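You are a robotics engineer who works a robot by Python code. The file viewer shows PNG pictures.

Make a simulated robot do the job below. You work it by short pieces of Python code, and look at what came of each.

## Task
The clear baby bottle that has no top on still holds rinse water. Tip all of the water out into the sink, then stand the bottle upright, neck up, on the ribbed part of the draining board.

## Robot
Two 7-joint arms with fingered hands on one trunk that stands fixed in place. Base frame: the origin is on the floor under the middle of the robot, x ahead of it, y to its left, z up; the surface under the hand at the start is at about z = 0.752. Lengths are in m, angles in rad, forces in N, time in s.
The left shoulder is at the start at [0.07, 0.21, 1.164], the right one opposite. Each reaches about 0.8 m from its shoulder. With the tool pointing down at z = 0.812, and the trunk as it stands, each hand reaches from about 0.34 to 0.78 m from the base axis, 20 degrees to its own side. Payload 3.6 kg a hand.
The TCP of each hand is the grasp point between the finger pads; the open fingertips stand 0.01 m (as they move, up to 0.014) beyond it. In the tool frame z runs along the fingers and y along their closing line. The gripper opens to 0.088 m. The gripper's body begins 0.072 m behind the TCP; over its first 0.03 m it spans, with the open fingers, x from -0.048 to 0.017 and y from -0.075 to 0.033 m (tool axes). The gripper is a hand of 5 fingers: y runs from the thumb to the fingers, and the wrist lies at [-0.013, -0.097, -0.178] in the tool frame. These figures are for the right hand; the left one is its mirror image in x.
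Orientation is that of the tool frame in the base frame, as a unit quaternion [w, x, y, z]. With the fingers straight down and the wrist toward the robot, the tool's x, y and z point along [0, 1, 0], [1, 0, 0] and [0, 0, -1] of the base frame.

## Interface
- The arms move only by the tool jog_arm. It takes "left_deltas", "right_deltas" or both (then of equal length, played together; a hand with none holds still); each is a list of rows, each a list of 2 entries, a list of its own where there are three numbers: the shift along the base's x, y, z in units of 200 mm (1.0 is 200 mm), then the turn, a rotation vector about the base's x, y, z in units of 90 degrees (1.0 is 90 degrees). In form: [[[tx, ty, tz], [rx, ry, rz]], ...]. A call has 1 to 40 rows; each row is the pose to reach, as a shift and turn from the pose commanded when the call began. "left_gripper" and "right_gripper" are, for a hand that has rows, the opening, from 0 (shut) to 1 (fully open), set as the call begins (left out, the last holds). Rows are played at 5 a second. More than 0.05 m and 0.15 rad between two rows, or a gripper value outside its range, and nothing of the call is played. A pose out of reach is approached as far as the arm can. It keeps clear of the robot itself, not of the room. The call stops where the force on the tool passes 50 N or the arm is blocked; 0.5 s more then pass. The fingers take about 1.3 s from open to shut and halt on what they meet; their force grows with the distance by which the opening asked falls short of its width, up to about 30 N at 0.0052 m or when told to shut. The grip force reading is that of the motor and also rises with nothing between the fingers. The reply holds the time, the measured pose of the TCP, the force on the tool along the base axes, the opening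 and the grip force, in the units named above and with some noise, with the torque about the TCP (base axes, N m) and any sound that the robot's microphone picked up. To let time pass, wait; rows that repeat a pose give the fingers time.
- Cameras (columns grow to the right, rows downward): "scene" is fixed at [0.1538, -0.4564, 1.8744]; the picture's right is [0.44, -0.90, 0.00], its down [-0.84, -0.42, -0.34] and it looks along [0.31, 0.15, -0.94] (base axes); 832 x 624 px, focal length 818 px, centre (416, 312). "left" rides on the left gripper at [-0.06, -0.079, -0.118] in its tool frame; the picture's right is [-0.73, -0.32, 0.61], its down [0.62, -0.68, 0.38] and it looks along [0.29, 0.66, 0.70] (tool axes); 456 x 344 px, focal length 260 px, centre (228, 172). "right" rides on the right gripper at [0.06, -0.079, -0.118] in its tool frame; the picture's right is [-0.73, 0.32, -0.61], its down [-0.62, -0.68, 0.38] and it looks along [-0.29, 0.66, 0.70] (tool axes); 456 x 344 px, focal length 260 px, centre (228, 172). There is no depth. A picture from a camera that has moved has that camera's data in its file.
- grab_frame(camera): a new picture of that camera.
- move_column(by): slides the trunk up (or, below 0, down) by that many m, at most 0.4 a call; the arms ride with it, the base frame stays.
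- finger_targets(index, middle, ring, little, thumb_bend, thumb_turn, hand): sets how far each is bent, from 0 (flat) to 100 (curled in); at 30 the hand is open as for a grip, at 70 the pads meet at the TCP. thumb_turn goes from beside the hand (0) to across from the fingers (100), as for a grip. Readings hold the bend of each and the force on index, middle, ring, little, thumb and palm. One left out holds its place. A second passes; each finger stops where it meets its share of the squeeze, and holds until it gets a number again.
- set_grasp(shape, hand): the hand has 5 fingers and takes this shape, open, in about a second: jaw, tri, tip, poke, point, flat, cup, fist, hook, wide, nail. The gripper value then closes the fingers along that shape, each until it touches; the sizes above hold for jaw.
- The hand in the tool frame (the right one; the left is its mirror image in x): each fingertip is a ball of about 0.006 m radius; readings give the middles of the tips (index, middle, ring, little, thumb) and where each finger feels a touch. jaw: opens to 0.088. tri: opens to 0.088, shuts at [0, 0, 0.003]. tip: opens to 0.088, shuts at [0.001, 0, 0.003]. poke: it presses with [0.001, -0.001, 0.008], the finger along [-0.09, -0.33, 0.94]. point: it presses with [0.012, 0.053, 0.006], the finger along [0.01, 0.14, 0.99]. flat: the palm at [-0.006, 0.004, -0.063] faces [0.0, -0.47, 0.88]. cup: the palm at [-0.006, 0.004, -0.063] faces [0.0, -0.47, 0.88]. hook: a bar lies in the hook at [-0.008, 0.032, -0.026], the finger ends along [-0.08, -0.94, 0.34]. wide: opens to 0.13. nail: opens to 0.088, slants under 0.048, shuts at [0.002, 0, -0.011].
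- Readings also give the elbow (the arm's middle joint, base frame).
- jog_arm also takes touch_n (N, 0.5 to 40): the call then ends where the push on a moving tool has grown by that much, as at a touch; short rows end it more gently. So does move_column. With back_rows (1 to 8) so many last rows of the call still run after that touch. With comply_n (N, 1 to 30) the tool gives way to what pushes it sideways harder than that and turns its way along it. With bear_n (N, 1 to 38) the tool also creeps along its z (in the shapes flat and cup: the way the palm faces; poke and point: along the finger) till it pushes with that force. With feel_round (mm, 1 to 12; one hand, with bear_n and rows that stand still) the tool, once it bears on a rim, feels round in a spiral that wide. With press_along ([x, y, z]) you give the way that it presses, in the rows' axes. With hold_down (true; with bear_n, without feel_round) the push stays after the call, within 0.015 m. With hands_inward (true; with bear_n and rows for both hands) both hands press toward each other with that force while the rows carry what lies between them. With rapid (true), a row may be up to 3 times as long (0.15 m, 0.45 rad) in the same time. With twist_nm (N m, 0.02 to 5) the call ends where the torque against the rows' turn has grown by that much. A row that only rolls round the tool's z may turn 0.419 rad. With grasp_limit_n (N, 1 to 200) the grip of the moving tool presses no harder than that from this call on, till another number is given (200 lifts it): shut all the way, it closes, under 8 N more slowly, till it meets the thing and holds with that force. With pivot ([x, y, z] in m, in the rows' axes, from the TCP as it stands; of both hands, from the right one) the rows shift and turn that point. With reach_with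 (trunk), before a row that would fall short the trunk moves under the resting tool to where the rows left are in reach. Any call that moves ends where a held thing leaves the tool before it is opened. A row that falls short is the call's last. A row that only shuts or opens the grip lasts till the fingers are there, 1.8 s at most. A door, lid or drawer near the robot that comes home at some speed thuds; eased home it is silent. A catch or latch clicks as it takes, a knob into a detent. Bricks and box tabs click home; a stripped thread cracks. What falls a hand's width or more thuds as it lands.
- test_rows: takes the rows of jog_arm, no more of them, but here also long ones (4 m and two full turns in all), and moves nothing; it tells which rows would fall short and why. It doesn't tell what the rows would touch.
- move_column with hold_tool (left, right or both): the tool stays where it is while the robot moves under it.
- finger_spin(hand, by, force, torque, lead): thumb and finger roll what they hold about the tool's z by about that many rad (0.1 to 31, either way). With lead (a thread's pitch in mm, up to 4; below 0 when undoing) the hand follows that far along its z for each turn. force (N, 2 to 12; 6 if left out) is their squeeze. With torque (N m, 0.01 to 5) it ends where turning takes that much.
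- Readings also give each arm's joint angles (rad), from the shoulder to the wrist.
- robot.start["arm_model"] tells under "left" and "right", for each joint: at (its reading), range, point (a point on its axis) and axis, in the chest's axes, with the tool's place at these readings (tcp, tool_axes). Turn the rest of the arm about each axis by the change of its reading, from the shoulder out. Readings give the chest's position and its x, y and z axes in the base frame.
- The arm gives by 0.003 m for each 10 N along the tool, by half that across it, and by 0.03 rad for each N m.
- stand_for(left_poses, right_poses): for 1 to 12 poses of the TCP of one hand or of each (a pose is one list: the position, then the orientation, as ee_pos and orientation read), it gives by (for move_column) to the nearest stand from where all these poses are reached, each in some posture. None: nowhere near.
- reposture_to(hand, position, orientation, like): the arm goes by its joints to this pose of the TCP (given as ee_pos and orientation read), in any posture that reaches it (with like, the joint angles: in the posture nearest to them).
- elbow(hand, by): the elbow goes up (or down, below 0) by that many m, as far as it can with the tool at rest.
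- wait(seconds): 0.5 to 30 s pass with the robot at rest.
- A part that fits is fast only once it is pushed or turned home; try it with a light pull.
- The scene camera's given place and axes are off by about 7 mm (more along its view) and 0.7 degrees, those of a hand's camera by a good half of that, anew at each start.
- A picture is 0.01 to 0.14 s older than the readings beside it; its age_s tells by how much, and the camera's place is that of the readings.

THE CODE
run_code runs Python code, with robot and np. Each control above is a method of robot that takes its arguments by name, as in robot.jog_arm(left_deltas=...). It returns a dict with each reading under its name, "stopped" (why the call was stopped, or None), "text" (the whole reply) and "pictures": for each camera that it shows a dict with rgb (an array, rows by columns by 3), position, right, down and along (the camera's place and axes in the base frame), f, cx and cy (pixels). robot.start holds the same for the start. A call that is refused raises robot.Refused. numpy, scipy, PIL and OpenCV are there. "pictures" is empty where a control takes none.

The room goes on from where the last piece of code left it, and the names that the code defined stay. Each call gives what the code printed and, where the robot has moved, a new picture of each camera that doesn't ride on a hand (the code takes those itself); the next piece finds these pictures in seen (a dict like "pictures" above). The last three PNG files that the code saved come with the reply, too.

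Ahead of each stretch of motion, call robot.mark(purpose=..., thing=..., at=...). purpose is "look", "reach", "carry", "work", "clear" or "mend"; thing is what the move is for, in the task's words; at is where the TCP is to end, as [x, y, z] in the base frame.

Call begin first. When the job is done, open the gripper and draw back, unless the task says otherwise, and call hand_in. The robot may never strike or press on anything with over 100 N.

Request:
begin()

```text
The code runs in /workdir/runs/start0.
t: 0.0
left_ee_pos: [0.403, -0.0808, 1.2549]
left_orientation: [0.0, 0.707, 0.707, -0.001]
left_contact_force: [0.2, 1.2, -0.7]
left_moment: [0.01, 0.0, 0.0]
left_width: 0.0878
left_grasp_force: 0.1
left_shape: jaw
left_bend: [30.0, 30.0, 30.0, 30.0, 30.0, 97.0]
left_finger forces: [0.0, 0.0, 0.1, 0.0, 0.1, 0.0]
left_fingertips: [[-0.0048, 0.0494, 0.002], [0.0091, 0.0495, 0.0027], [0.0233, 0.0503, 0.0003], [0.036, 0.0482, -0.0159], [-0.0002, -0.0504, 0.0003]]
left_joint angles: [2.599, 0.115, -1.765, 1.635, 1.946, -1.41, 1.452]
left_elbow: [0.2334, 0.2177, 1.4219]
right_ee_pos: [0.3419, -0.3994, 1.2537]
right_orientation: [-0.002, 0.707, 0.707, 0.001]
right_contact_force: [-0.9, 0.0, 0.4]
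right_moment: [0.05, 0.01, -0.04]
right_width: 0.0874
right_grasp_force: 0.1
right_shape: jaw
right_bend: [30.0, 30.0, 30.0, 30.0, 30.0, 97.0]
right_finger forces: [0.0, 0.0, 0.0, 0.0, 0.0, 0.1]
right_fingertips: [[0.005, 0.0494, 0.0011], [-0.0086, 0.0497, 0.003], [-0.0227, 0.0497, 0.0003], [-0.0355, 0.0481, -0.016], [0.0006, -0.0499, 0.0017]]
right_joint angles: [0.723, 2.056, -0.056, 1.983, -1.112, 1.41, -2.801]
right_elbow: [-0.0024, -0.4854, 1.2881]
trunk travel left (down, up): [-0.7, 0.24]
chest position: [0.0023, -0.0022, 1.1654]
chest axes: [[1.0, 0.0002, -0.0014], [-0.0002, 1.0, 0.0017], [0.0014, -0.0017, 1.0]]
at 0 s; pictures: scene
```

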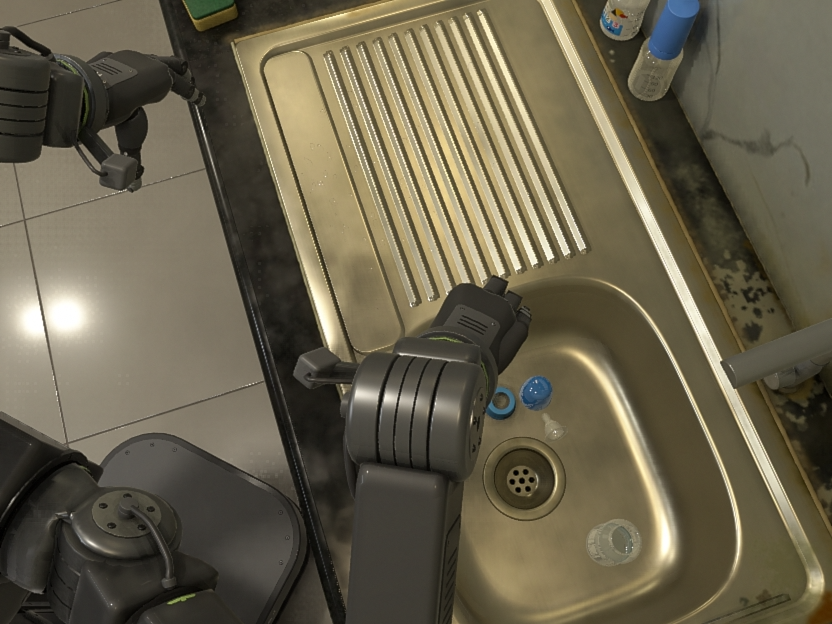

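```python
from PIL import Image
import json
print(robot.start.keys())
print(robot.start['arm_model'])
P={}
for c in ['scene','left','right']:
    r=robot.grab_frame(camera=c)
    p=r['pictures'][c]; P[c]=p
    print(c,{k:v for k,v in p.items() if k!='rgb'})
    Image.fromarray(p['rgb']).save(f'{c}0.png')
im=Image.fromarray(P['scene']['rgb'])
im.crop((470,360,730,624)).resize((1040,1056),Image.LANCZOS).save('scene0.png')
for c in ['left','right']:
    Image.fromarray(P[c]['rgb']).resize((912,688),Image.LANCZOS).save(f'{c}0.png')
```

```text
dict_keys(['stopped', 'text', 't', 'left_ee_pos', 'left_orientation', 'left_contact_force', 'left_moment', 'left_width', 'left_grasp_force', 'left_shape', 'left_bend', 'left_finger forces', 'left_fingertips', 'left_joint angles', 'left_elbow', 'right_ee_pos', 'right_orientation', 'right_contact_force', 'right_moment', 'right_width', 'right_grasp_force', 'right_shape', 'right_bend', 'right_finger forces', 'right_fingertips', 'right_joint angles', 'right_elbow', 'trunk travel left (down, up)', 'chest position', 'chest axes', 'pictures', 'arm_model'])
{'left': {'at': [2.5988, 0.11589, -1.76453, 1.63537, 1.94534, -1.40988, 1.45246], 'range': [[-1.15192, 2.96706], [-0.40143, 2.56563], [-2.56563, 2.56563], [0.03491, 2.51327], [-2.86234, 2.86234], [-1.41372, 1.41372], [-3.00197, 3.00197]], 'point': [[0.0684, 0.1443, 0.0], [0.0684, 0.2123, -0.0001], [0.1155, 0.223, 0.0782], [0.2319, 0.2198, 0.2609], [0.2649, 0.13, 0.2805], [0.3025, -0.0641, 0.2696], [0.3357, -0.0642, 0.2257]], 'axis': [[0.0, -1.0, 0.0017], [-0.857, 0.0009, 0.5154], [-0.5119, -0.1171, -0.851], [0.8295, 0.1903, -0.5251], [-0.1899, 0.9802, 0.0552], [-0.7923, -0.1198, -0.5982], [-0.6027, 0.0018, 0.7979]], 'slides': [False, False, False, False, False, False, False], 'tcp': [0.3996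, -0.0771, 0.0919], 'tool_axes': [[-0.0003, 1.0, -0.0025], [1.0, 0.0003, 0.0012], [0.0012, -0.0025, -1.0]]}, 'right': {'at': [0.72344, 2.05513, -0.05533, 1.98252, -1.1123, 1.41005, -2.80073], 'range': [[-1.15192, 2.96706], [-0.40143, 2.56563], [-2.56563, 2.56563], [0.03491, 2.51327], [-2.86234, 2.86234], [-1.41372, 1.41372], [-3.00197, 3.00197]], 'point': [[0.0684, -0.1404, 0.0005], [0.0684, -0.2083, 0.0006], [0.04, -0.2897, 0.0328], [-0.0036, -0.4803, 0.1262], [0.0753, -0.4733, 0.1832], [0.2414, -0.4077, 0.2689], [0.2745, -0.4078, 0.2251]], 'axis': [[0.0, -1.0, 0.0017], [-0.7486, -0.0011, -0.663], [-0.3087, -0.8844, 0.3501], [-0.5445, 0.4661, 0.6974], [0.8383, 0.3313, 0.433], [-0.2671, 0.9419, -0.2035], [0.6033, -0.0012, -0.7975]], 'slides': [False, False, False, False, False, False, False], 'tcp': [0.3386, -0.3954, 0.0913], 'tool_axes': [[-0.0006, 1.0, -0.0019], [1.0, 0.0006, 0.0019], [0.0019, -0.0019, -1.0]]}}
scene {'position': array([ 0.1538, -0.4564,  1.8744]), 'right': array([ 0.4431, -0.8965,  0.    ]), 'down': array([-0.8429, -0.4167, -0.3405]), 'along': array([ 0.3052,  0.1509, -0.9403]), 'f': 817.6, 'cx': 416.0, 'cy': 312.0, 'age_s': 0.085}
left {'position': array([ 0.3232, -0.1414,  1.3715]), 'right': array([-0.3232, -0.7247, -0.6086]), 'down': array([-0.6822,  0.6241, -0.3809]), 'along': array([ 0.6558,  0.2921, -0.6961]), 'f': 259.9, 'cx': 228.0, 'cy': 172.0, 'age_s': 0.101}
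right {'position': array([ 0.2643, -0.3397,  1.3712]), 'right': array([ 0.324 , -0.7269,  0.6055]), 'down': array([-0.681 , -0.6235, -0.3841]), 'along': array([ 0.6567, -0.2879, -0.697 ]), 'f': 259.9, 'cx': 228.0, 'cy': 172.0, 'age_s': 0.081}
at 0 s; pictures: scene0.png, left0.png, right0.png
```

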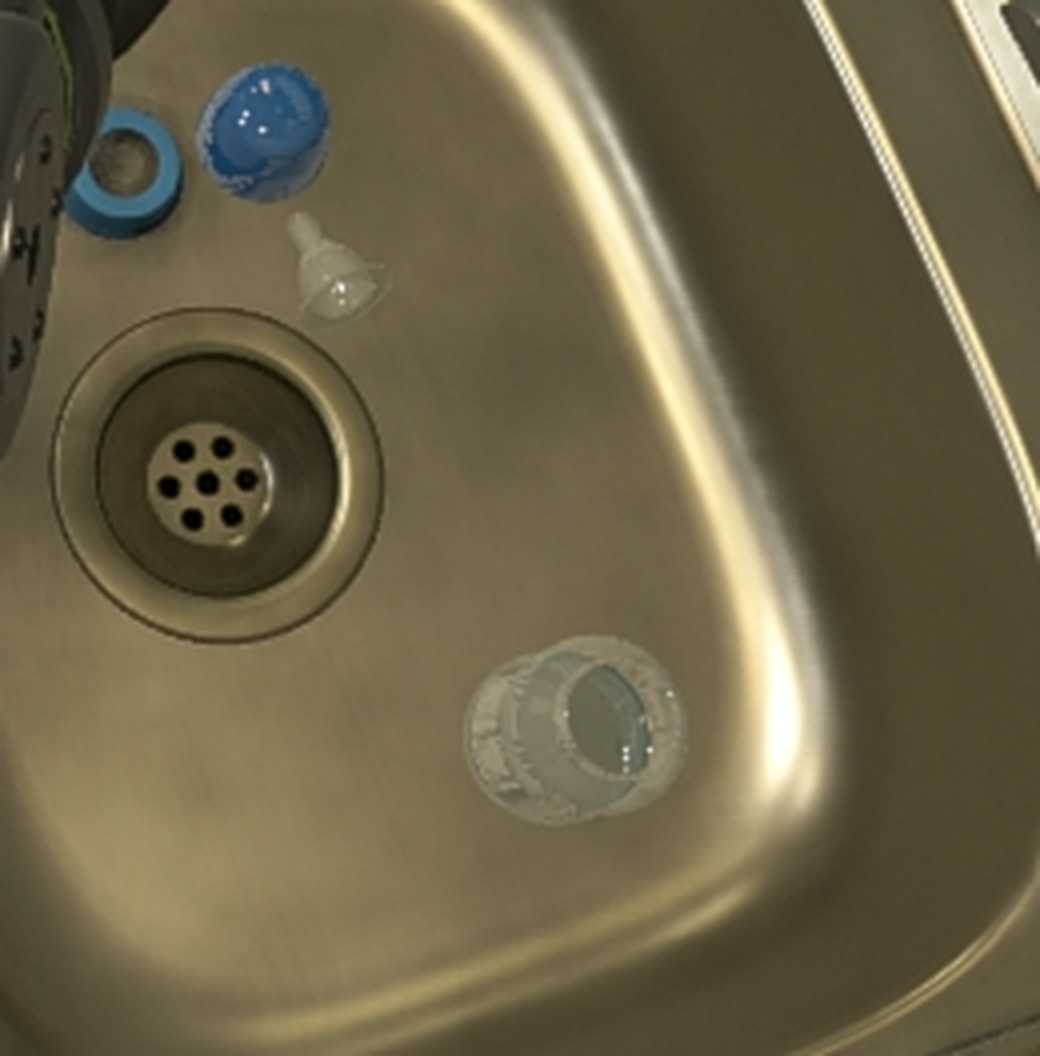

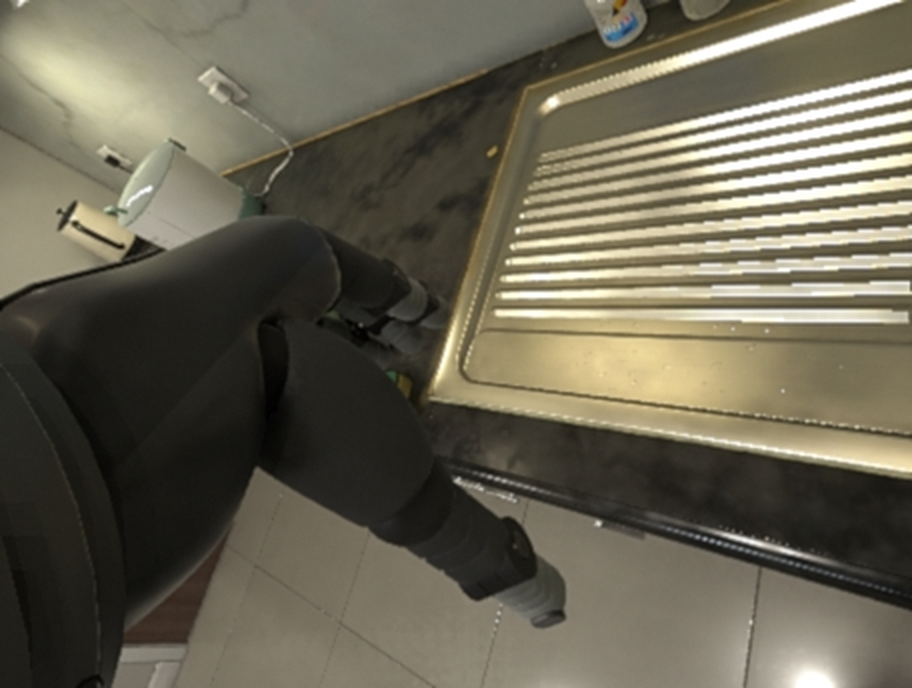

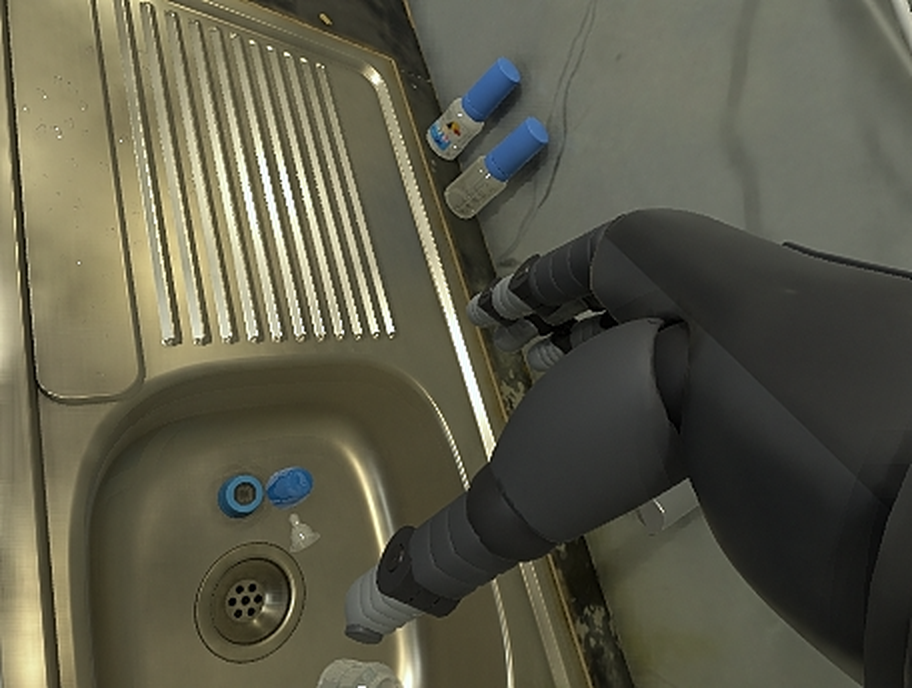

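```python
def ray(p,u,v):
    d=p['along']+p['right']*(u-p['cx'])/p['f']+p['down']*(v-p['cy'])/p['f']
    return np.array(p['position']),d/np.linalg.norm(d)
def onz(p,u,v,z):
    o,d=ray(p,u,v); return o+d*(z-o[2])/d[2]
def tri(*obs):
    A=np.zeros((3,3));b=np.zeros(3);R=[]
    for p,u,v in obs:
        o,d=ray(p,u,v);M=np.eye(3)-np.outer(d,d);A+=M;b+=M@o;R.append((o,M))
    x=np.linalg.solve(A,b)
    return x,[np.linalg.norm(M@(x-o)) for o,M in R]
def proj(p,X):
    d=np.array(X)-p['position'];z=d@p['along']
    return np.array([p['cx']+p['f']*(d@p['right'])/z,p['cy']+p['f']*(d@p['down'])/z])
np.set_printoptions(precision=4,suppress=True)
S,Rr,L=P['scene'],P['right'],P['left']
print('drain',tri((S,521.8,480.8),(Rr,122.5,300)))
print('ring',tri((S,501,401),(Rr,122,247)))
print('rib near end 1',tri((S,414,303),(Rr,84,171)))
print('rib near end 10',tri((S,585,250),(Rr,195.5,167)))
print('rib far end 10',tri((S,482,11),(Rr,160.5,32.5),(L,272,77)))
print('rib far end 1',tri((S,328,52),(L,248,156.5)))
print('corner',tri((S,233,41),(L,214,200)))
print('corner2',tri((Rr,196,27),(L,262,44)))
im=Image.fromarray(S['rgb'])
im.resize((1664,1248),Image.LANCZOS).save('a.png')
Image.fromarray(Rr['rgb']).crop((0,150,280,344)).resize((1400,970),Image.LANCZOS).save('b.png')
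im.crop((570,500,660,590)).resize((1080,1080),Image.BICUBIC).save('c.png')
```

```text
drain (array([ 0.3738, -0.5157,  0.7058]), [np.float64(0.002014109512212843), np.float64(0.0020141095122127644)])
ring (array([ 0.4556, -0.4415,  0.7476]), [np.float64(0.0026001538667880797), np.float64(0.00260015386678815)])
rib near end 1 (array([ 0.4804, -0.2896,  0.9031]), [np.float64(0.003456354353411106), np.float64(0.003456354353411171)])
rib near end 10 (array([ 0.6469, -0.4561,  0.9017]), [np.float64(0.004241858740226368), np.float64(0.0042418587402263406)])
rib far end 10 (array([ 0.9159, -0.1807,  0.9175]), [np.float64(0.004136393752393328), np.float64(0.005758301849748752), np.float64(0.004860012582655918)])
rib far end 1 (array([ 0.7775, -0.006 ,  0.8856]), [np.float64(0.0011863249345343196), np.float64(0.001186324934534232)])
corner (array([0.7323, 0.1287, 0.8897]), [np.float64(0.002067733042228621), np.float64(0.002067733042228722)])
corner2 (array([ 1.0296, -0.2238,  0.9387]), [np.float64(0.004119014333015483), np.float64(0.004119014333015613)])
at 0 s; pictures: a.png, b.png, c.png
```

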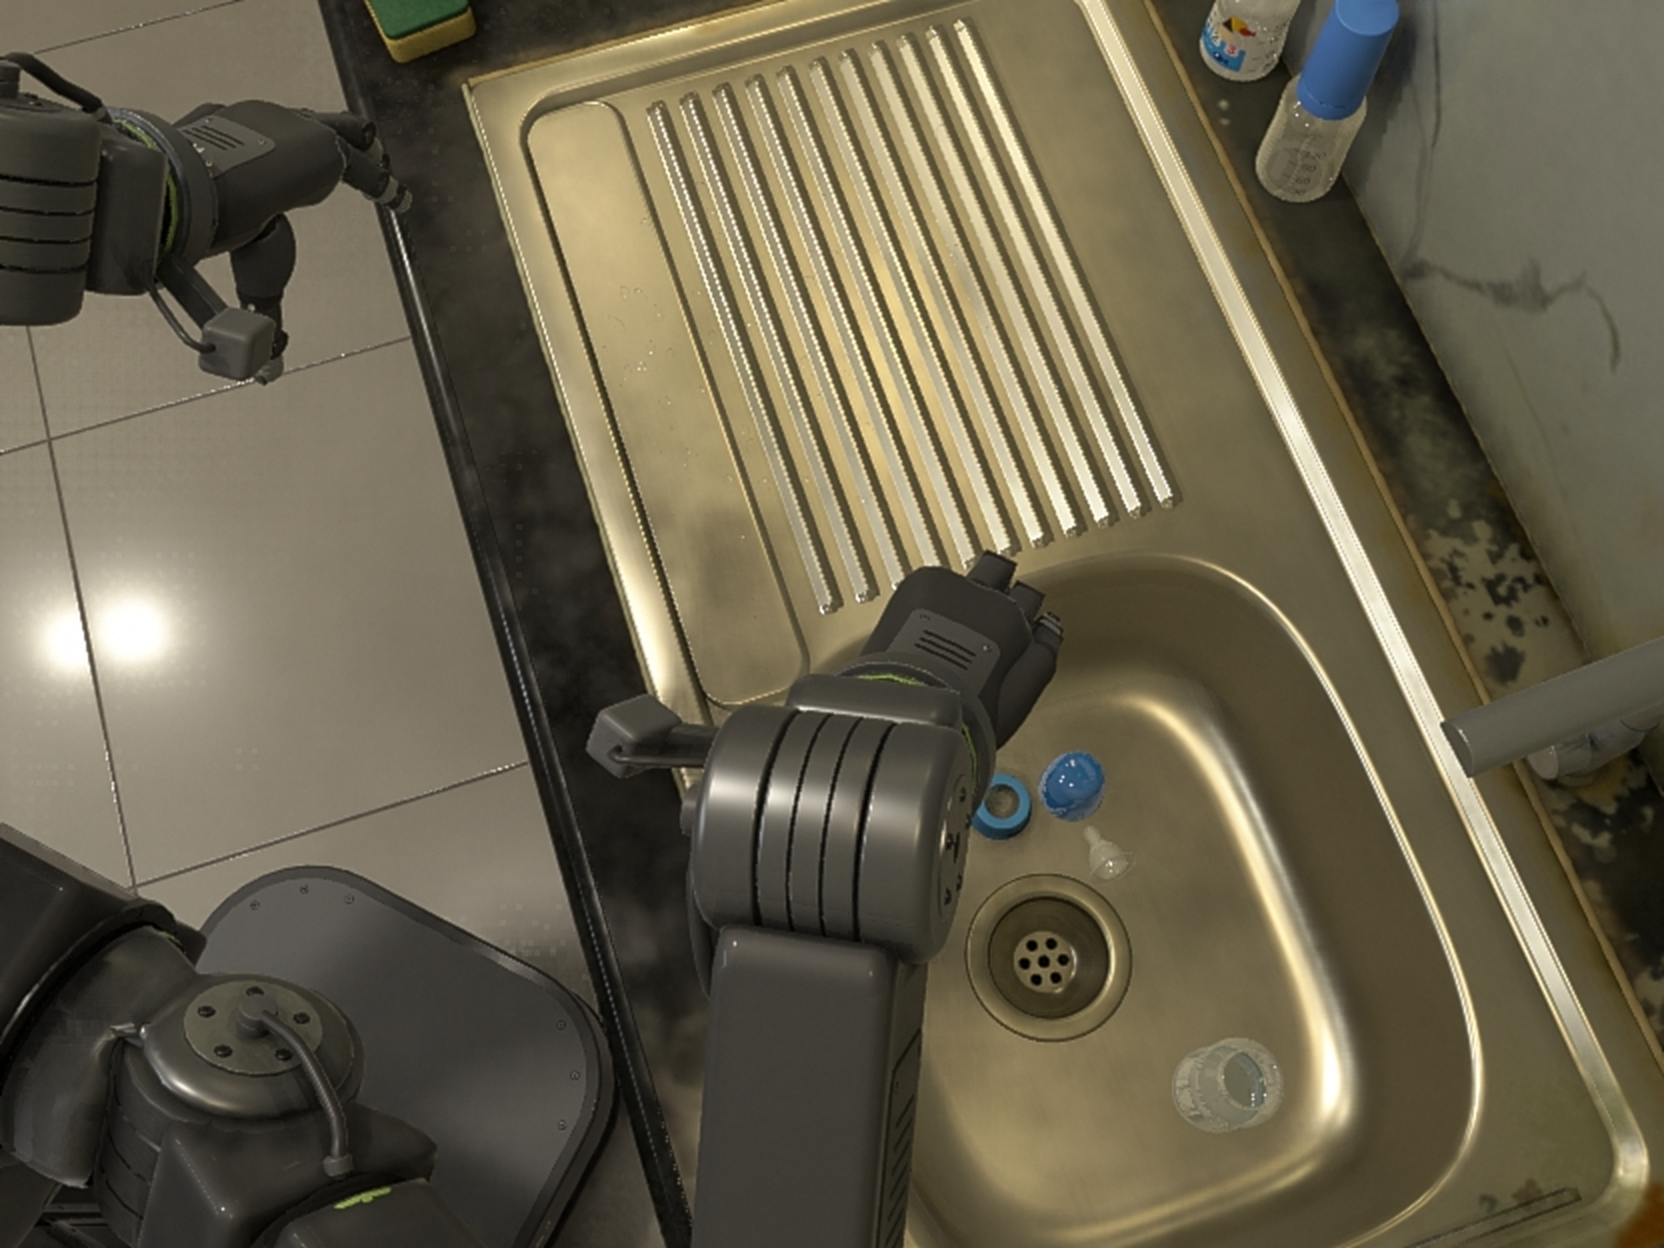

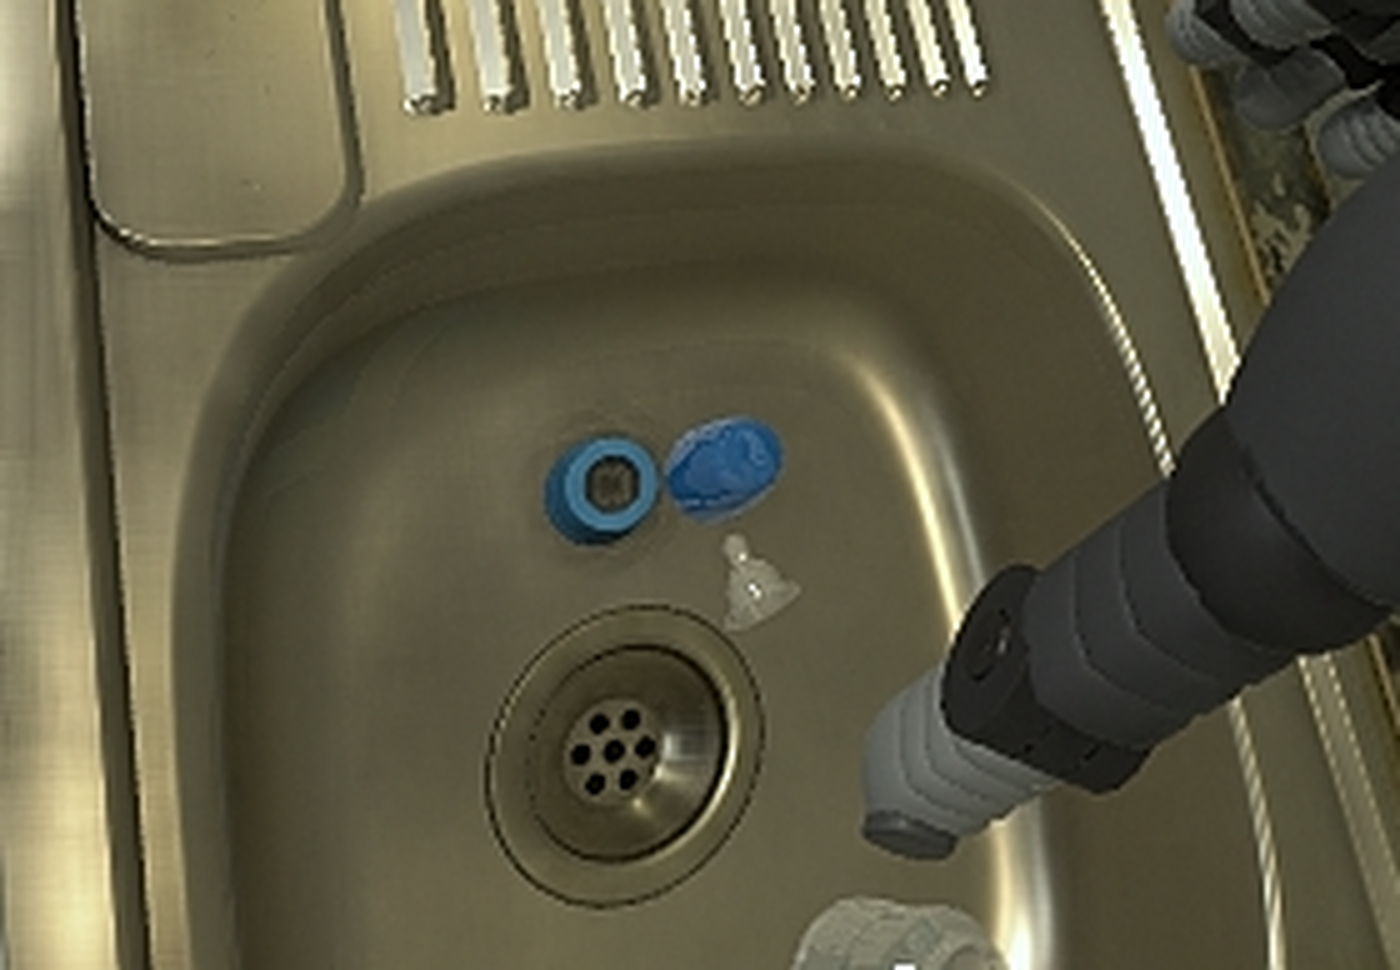

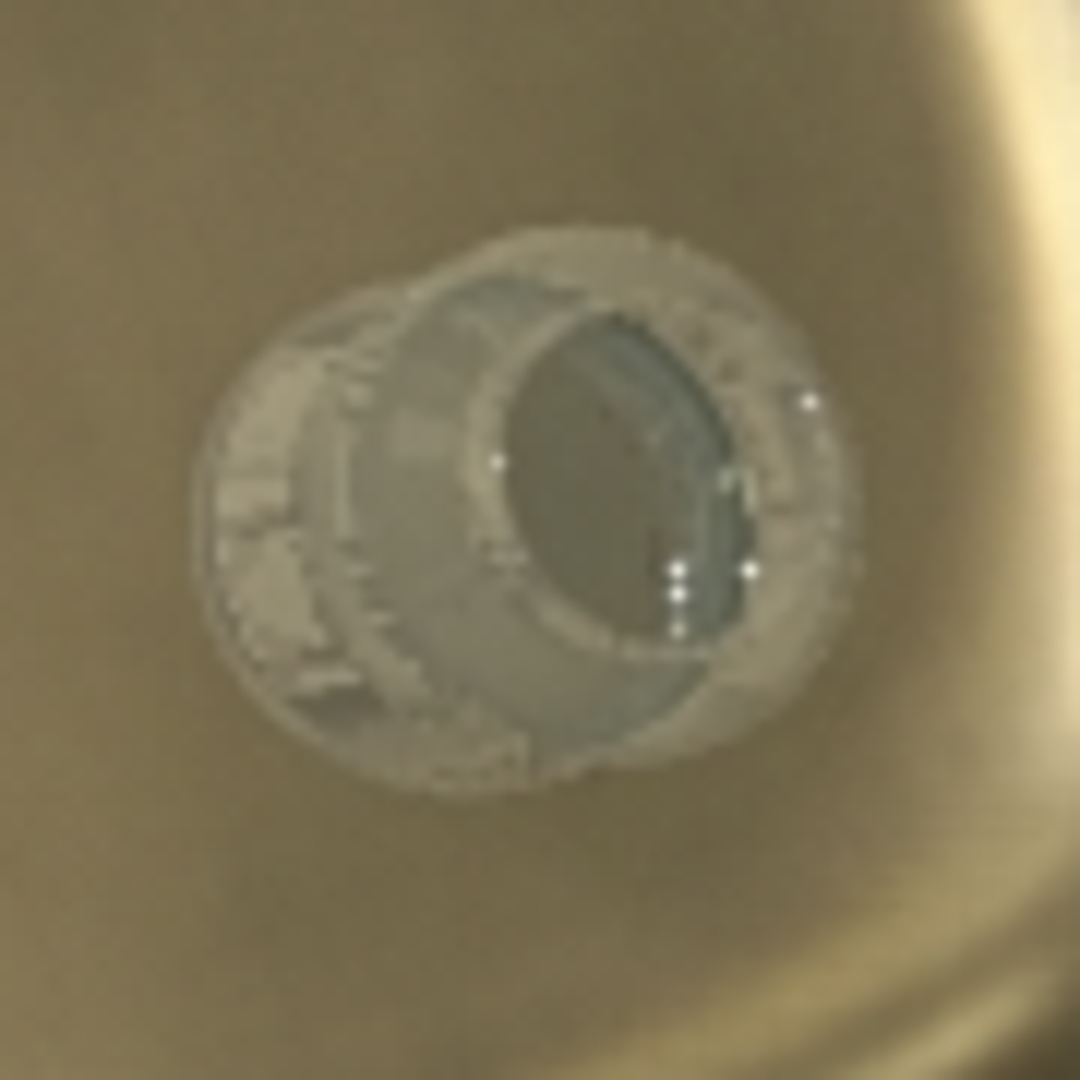

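```python
from PIL import ImageDraw
def zoom(p,box,s,name,step=10,pts=None,lines=None,gain=None):
    a=p['rgb']
    im=Image.fromarray(a).crop(box)
    if gain:
        b=np.asarray(im).astype(float); lo,hi=np.percentile(b,1),np.percentile(b,99.0)
        im=Image.fromarray(np.clip((b-lo)/(hi-lo)*255,0,255).astype(np.uint8))
    im=im.resize(((box[2]-box[0])*s,(box[3]-box[1])*s),Image.BICUBIC)
    d=ImageDraw.Draw(im)
    if step:
        for u in range((box[0]//step+1)*step,box[2],step):
            d.line([((u-box[0])*s,0),((u-box[0])*s,8)],fill=(255,0,0)); d.text(((u-box[0])*s+2,8),str(u),fill=(255,255,0))
        for v in range((box[1]//step+1)*step,box[3],step):
            d.line([(0,(v-box[1])*s),(8,(v-box[1])*s)],fill=(255,0,0)); d.text((10,(v-box[1])*s-4),str(v),fill=(255,255,0))
    for q in (pts or []):
        x,y=(q[0]-box[0])*s,(q[1]-box[1])*s; d.ellipse([x-3,y-3,x+3,y+3],outline=(255,0,0))
    for ln in (lines or []):
        d.line([((q[0]-box[0])*s,(q[1]-box[1])*s) for q in ln],fill=(255,0,0))
    im.save(name)
zoom(S,(300,0,520,70),7,'a.png')
zoom(Rr,(50,0,220,50),9,'b.png')
zoom(L,(200,30,330,210),7,'c.png')
print('spout tip',tri((S,729,374),(Rr,326,257.5)))
for z in (0.73,0.752): print(onz(S,609.2,545,z))
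```

```text
spout tip (array([ 0.4646, -0.6225,  1.152 ]), [np.float64(0.0036324773861068876), np.float64(0.003632477386106876)])
[ 0.341  -0.6546  0.73  ]
[ 0.3374 -0.6508  0.752 ]
at 0 s; pictures: a.png, b.png, c.png
```

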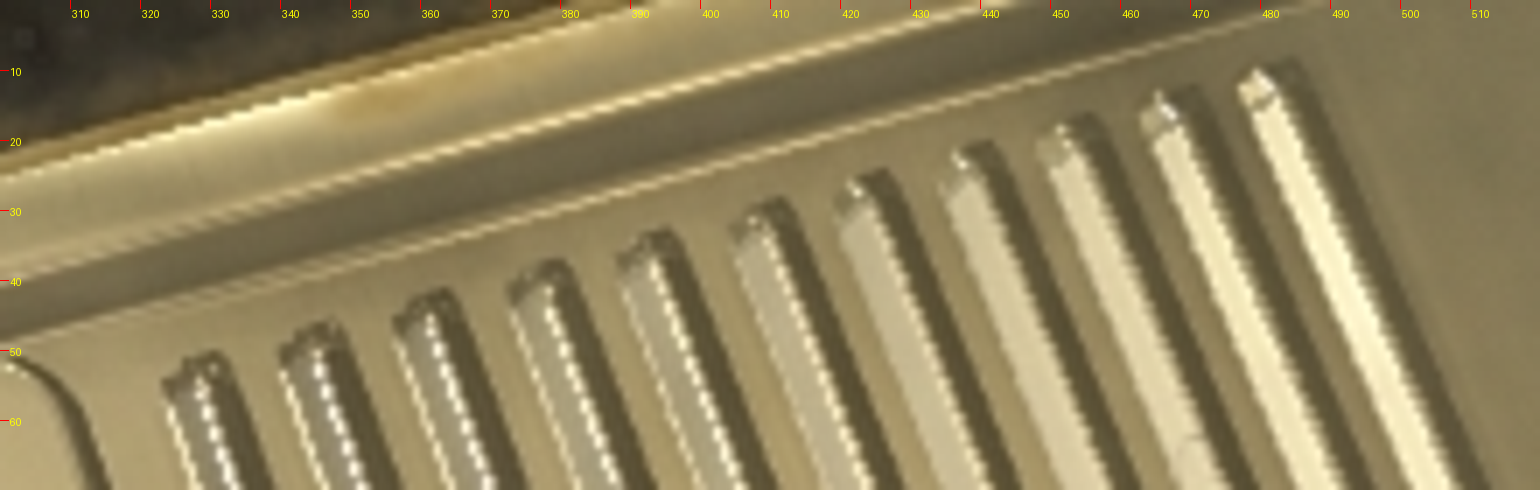

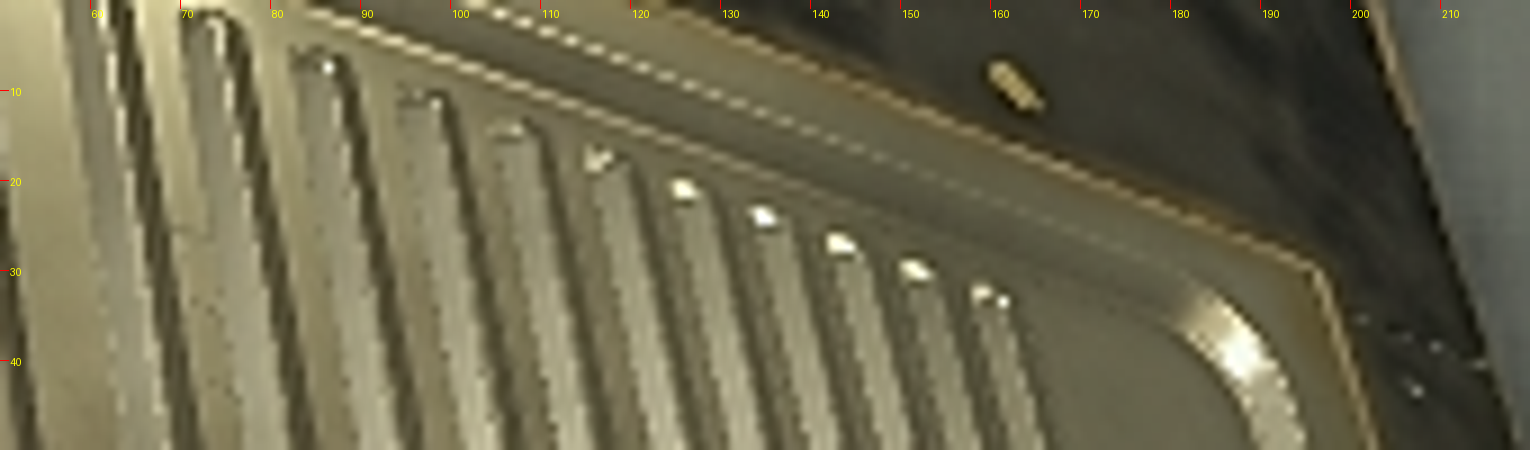

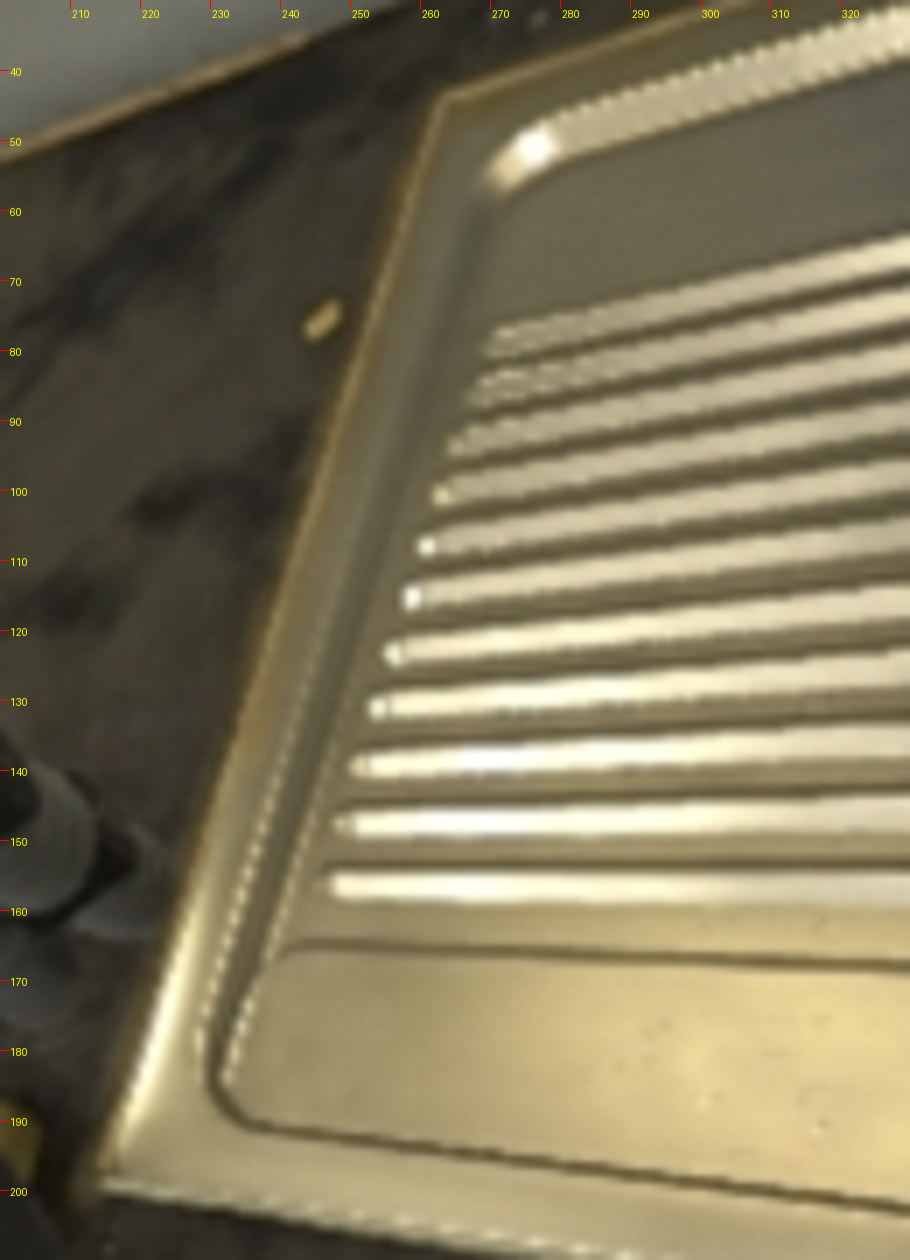

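```python
zoom(S,(400,235,600,315),8,'a.png')
zoom(S,(480,365,580,525),8,'b.png')
zoom(Rr,(70,155,210,344),7,'c.png')
```

```text
at 0 s; pictures: a.png, b.png, c.png
```

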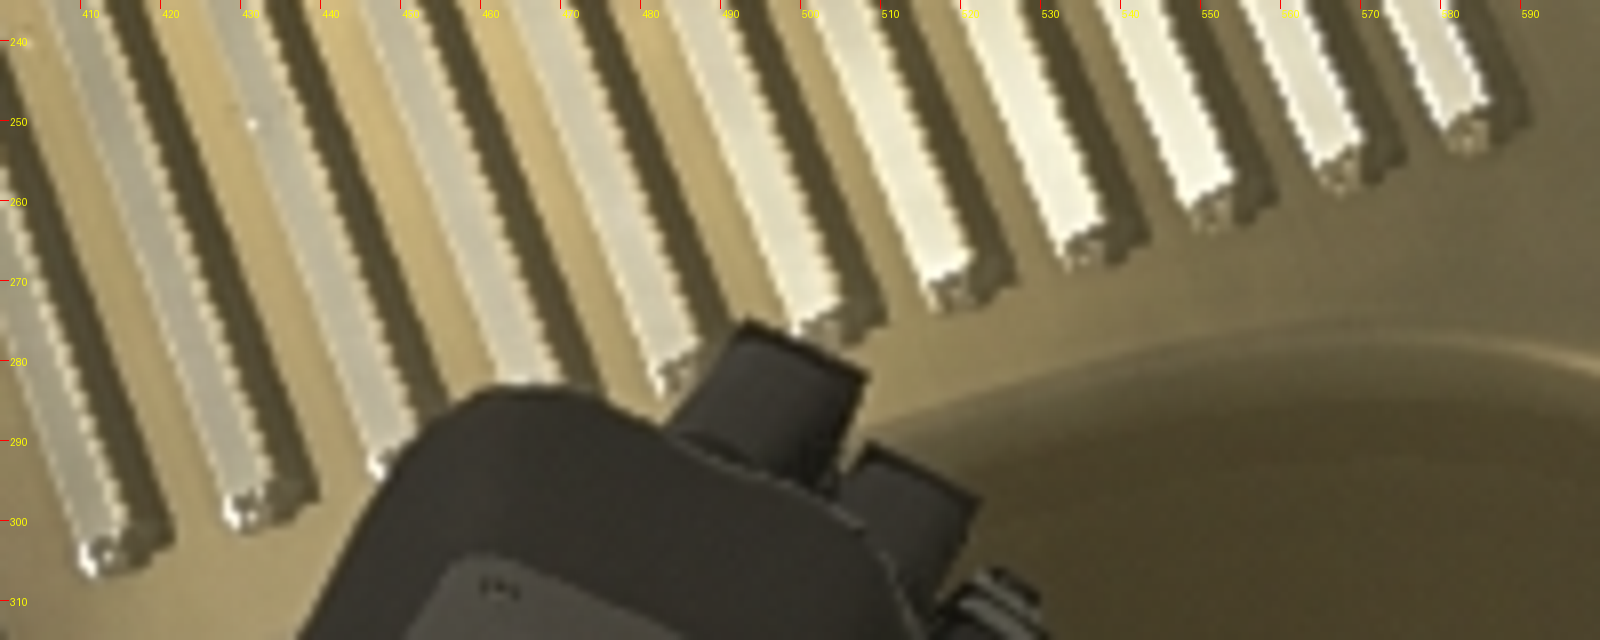

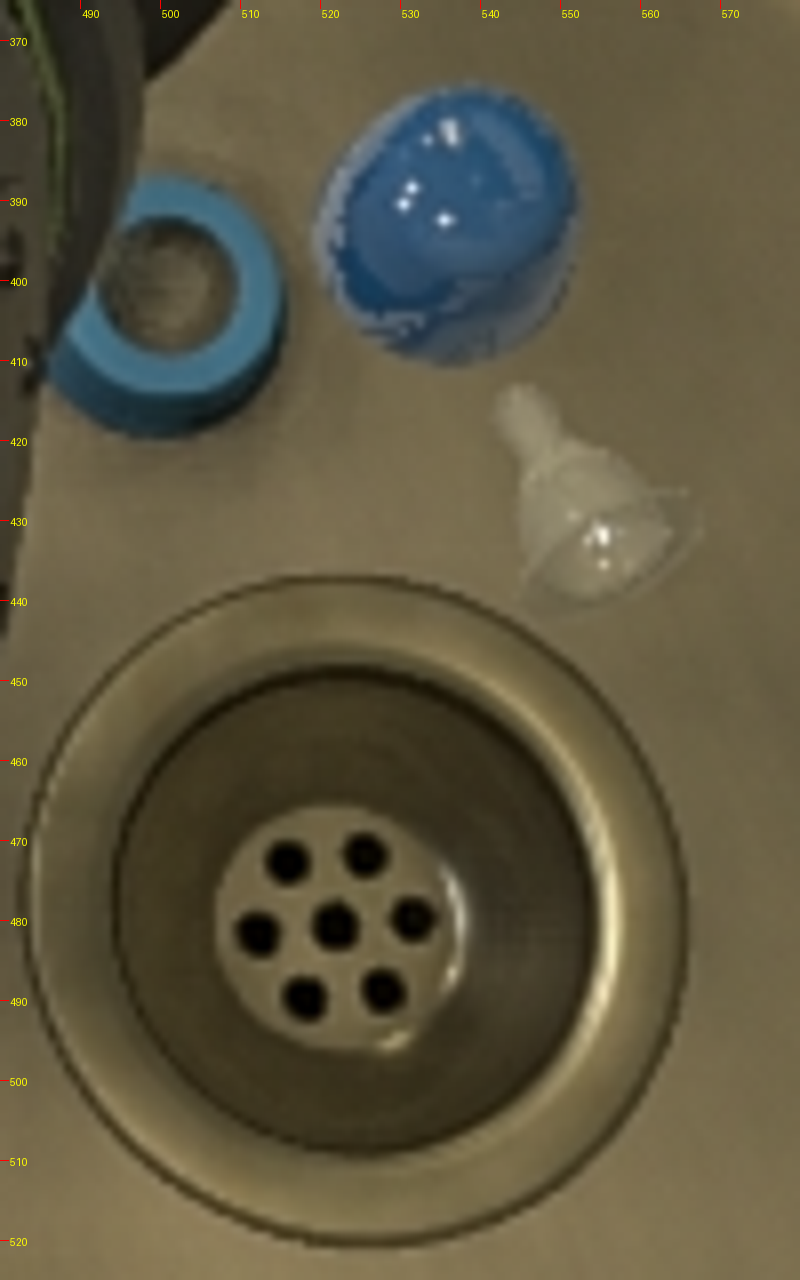

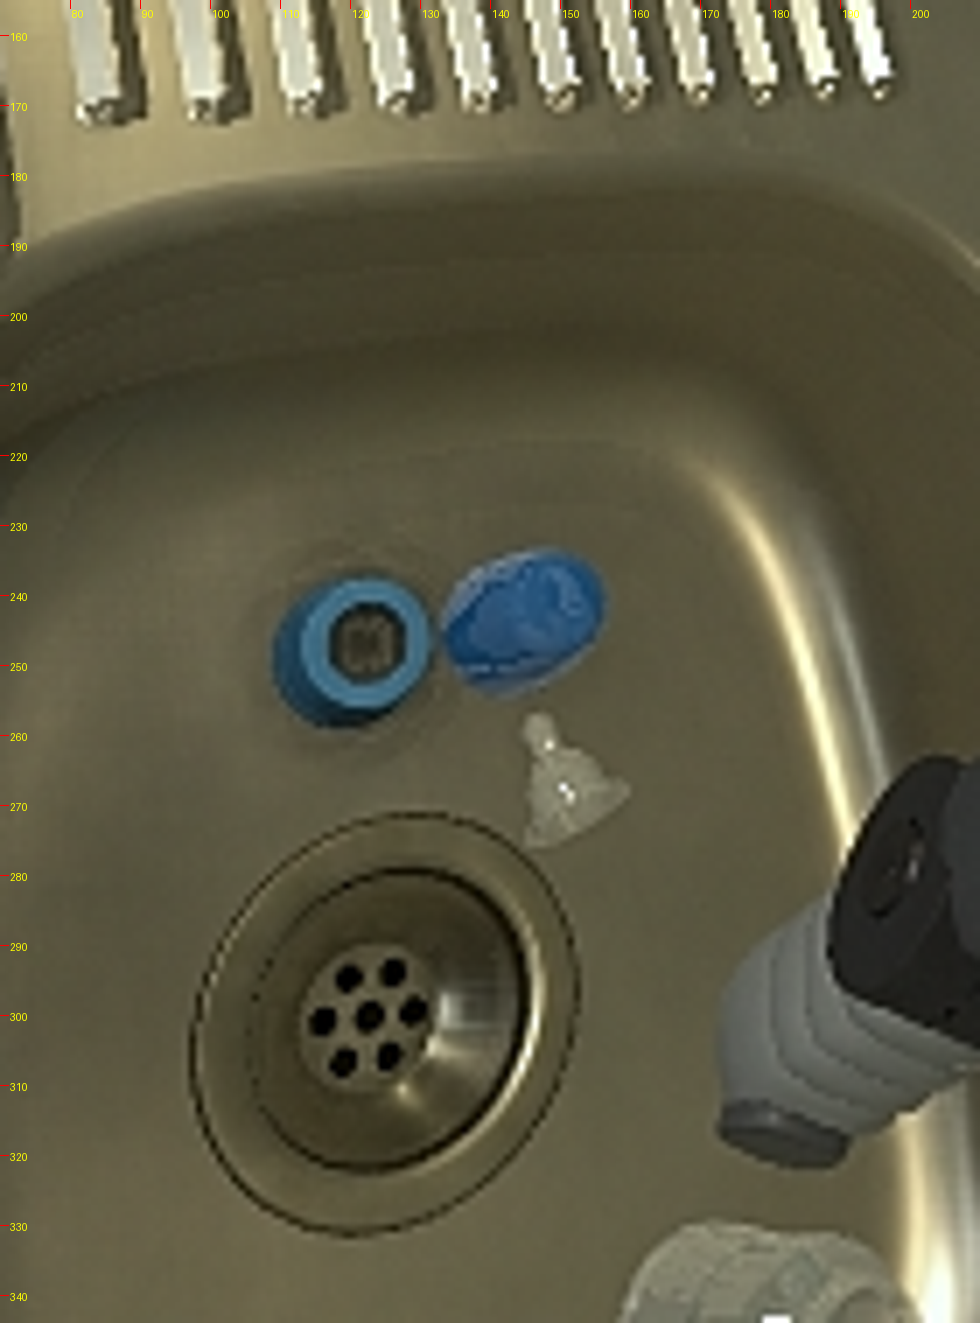

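```python
from scipy.optimize import least_squares
from scipy.spatial.transform import Rotation as Rot
def adj(p,e):
    q=dict(p); R=Rot.from_rotvec(e[3:]).as_matrix()
    q['position']=p['position']+e[:3]
    for k in('right','down','along'): q[k]=R@p[k]
    return q
def Rq(q): return Rot.from_quat([q[1],q[2],q[3],q[0]]).as_matrix()
st=robot.start
Rl=Rq(st['left_orientation']); 
for i,t in enumerate(st['left_fingertips']): print(i,proj(S,np.array(st['left_ee_pos'])+Rl@np.array(t)))
Rr_=Rq(st['right_orientation'])
for i,t in enumerate(st['right_fingertips']): print(i,proj(S,np.array(st['right_ee_pos'])+Rr_@np.array(t)),proj(Rr,np.array(st['right_ee_pos'])+Rr_@np.array(t)))
zoom(S,(90,40,220,200),7,'a.png',pts=[proj(S,np.array(st['left_ee_pos'])+Rl@np.array(t)) for t in st['left_fingertips']],gain=1)
ribobs=[('S',0,0,414.7,303),('S',1,0,432.7,297.7),('S',6,0,520.7,270.5),('S',7,0,537,265),('S',8,0,553.2,260.3),('S',9,0,569.3,255.3),('S',10,0,585,250.5),
('S',0,1,328.3,53.5),('S',1,1,344.7,49.2),('S',2,1,361,44.8),('S',4,1,393,36.3),('S',6,1,423.5,27.5),('S',8,1,452.8,19.5),('S',10,1,481.3,11.7),
('R',0,0,85.3,170.2),('R',2,0,114.3,169.4),('R',5,0,150.3,168.4),('R',8,0,179.2,167.7),('R',10,0,195.6,167.2),
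('R',2,1,85.7,6.7),('R',4,1,107.3,14),('R',6,1,126.3,21),('R',8,1,143.8,27),('R',10,1,159.8,32.6),
('L',0,1,247.5,155.8),('L',2,1,252,138.6),('L',4,1,256.6,122.6),('L',6,1,261.2,107.2),('L',8,1,265.6,92.6)]
pts={'drain':[('S',522,480.7),('R',122.8,299.9)],'ring':[('S',501,400.5),('R',122.3,246.7)],'teat':[('S',545,416),('R',146.8,258.6)],
'crumb':[('R',162.7,9.5),('L',246,75.7)],'c2':[('R',196.3,30),('L',263,44)],'c1':[('S',232.5,41),('L',213.5,199.5)]}
names=list(pts)
C0={'S':S,'R':Rr,'L':L}
x0=np.concatenate([np.zeros(18),[0.48,-0.29,0.9,np.radians(44),0.0235,0.4,0]]+[tri(*[(C0[c],u,v) for c,u,v in pts[n]])[0] for n in names]+[[0.375,-0.515,0.74,0.056]])
dr_S=[(483,478),(522,436.8),(566,480),(526,520.8)]
def edgepts(p,c,r0,r1,n=36,skip=None):
    from scipy.ndimage import map_coordinates,gaussian_filter
    g=gaussian_filter(p['rgb'].astype(float).mean(2),0.6);out=[]
    for a in np.linspace(0,2*np.pi,n,endpoint=False):
        X=[proj(p,c+r*np.array([np.cos(a),np.sin(a),0])) for r in np.linspace(r0,r1,60)];X=np.array(X)
        val=map_coordinates(g,[X[:,1]-.5,X[:,0]-.5],order=1)
        out.append(X[np.argmin(val)])
    return np.array(out)
eS=edgepts(S,onz(S,524.5,479,0.73),0.052,0.066); eR=edgepts(Rr,onz(Rr,125,300.5,0.73),0.052,0.066)
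zoom(S,(470,425,580,535),6,'b.png',pts=eS); zoom(Rr,(85,260,165,344),8,'c.png',pts=eR)
def ribpt(g,i,j):
    d=np.array([np.cos(g[3]),np.sin(g[3]),0]);n=np.array([np.sin(g[3]),-np.cos(g[3]),0])
    return g[:3]+n*g[4]*i+d*g[5]*j+np.array([0,0,g[6]*j])
def res(x):
    C={c:adj(C0[c],x[6*i:6*i+6]) for i,c in enumerate('SRL')};g=x[18:25];r=[]
    r+=list(x[0:3]/0.006)+list(x[3:6]/np.radians(0.5))
    for i in(1,2): r+=list(x[6*i:6*i+3]/0.003)+list(x[6*i+3:6*i+6]/np.radians(0.35))
    r.append(g[6]/0.003)
    for c,i,j,u,v in ribobs: r+=list((proj(C[c],ribpt(g,i,j))-[u,v])/0.7)
    X={n:x[25+3*k:28+3*k] for k,n in enumerate(names)}
    for n in names:
        for c,u,v in pts[n]: r+=list((proj(C[c],X[n])-[u,v])/0.6)
    r.append((X['c1'][2]-X['c2'][2])/0.001); r.append((X['crumb'][2]-X['c2'][2])/0.003)
    dc=x[-4:]
    for c,E in(('S',eS),('R',eR)):
        for u,v in E: r.append((np.linalg.norm(onz(C[c],u,v,dc[2])-dc[:3])-dc[3])/0.002)
    return np.array(r)
sol=least_squares(res,x0,loss='soft_l1');x=sol.x
sd=np.sqrt(np.diag(np.linalg.inv(sol.jac.T@sol.jac)))
print(sol.cost,x[:18].reshape(3,6),'\n',x[18:25],sd[18:25])
for k,n in enumerate(names): print(n,x[25+3*k:28+3*k],sd[25+3*k:28+3*k])
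print(x[-4:],sd[-4:])
Sa=adj(S,x[:6]);Ra=adj(Rr,x[6:12]);La=adj(L,x[12:18]);G=x[18:25].copy()
```

```text
0 [192.3475  94.5558]
1 [179.3773  89.1178]
2 [165.6484  80.9202]
3 [146.8213  66.1699]
4 [125.8231 180.0495]
0 [476.8979 294.4778] [240.9542 162.2662]
1 [492.0191 301.9335] [252.7725 175.0714]
2 [508.1789 308.013 ] [268.7404 185.7057]
3 [524.4692 309.3751] [297.5316 190.4664]
4 [428.3282 403.7944] [183.5907 312.1108]
Traceback (most recent call last):
  File "code5", line 35, in <module>
    zoom(S,(470,425,580,535),6,'b.png',pts=eS); zoom(Rr,(85,260,165,344),8,'c.png',pts=eR)
    ~~~~^^^^^^^^^^^^^^^^^^^^^^^^^^^^^^^^^^^^^^
  File "code3", line 15, in zoom
    for q in (pts or []):
              ^^^^^^^^^
ValueError: The truth value of an array with more than one element is ambiguous. Use a.any() or a.all()
at 0 s; pictures: a.png
```

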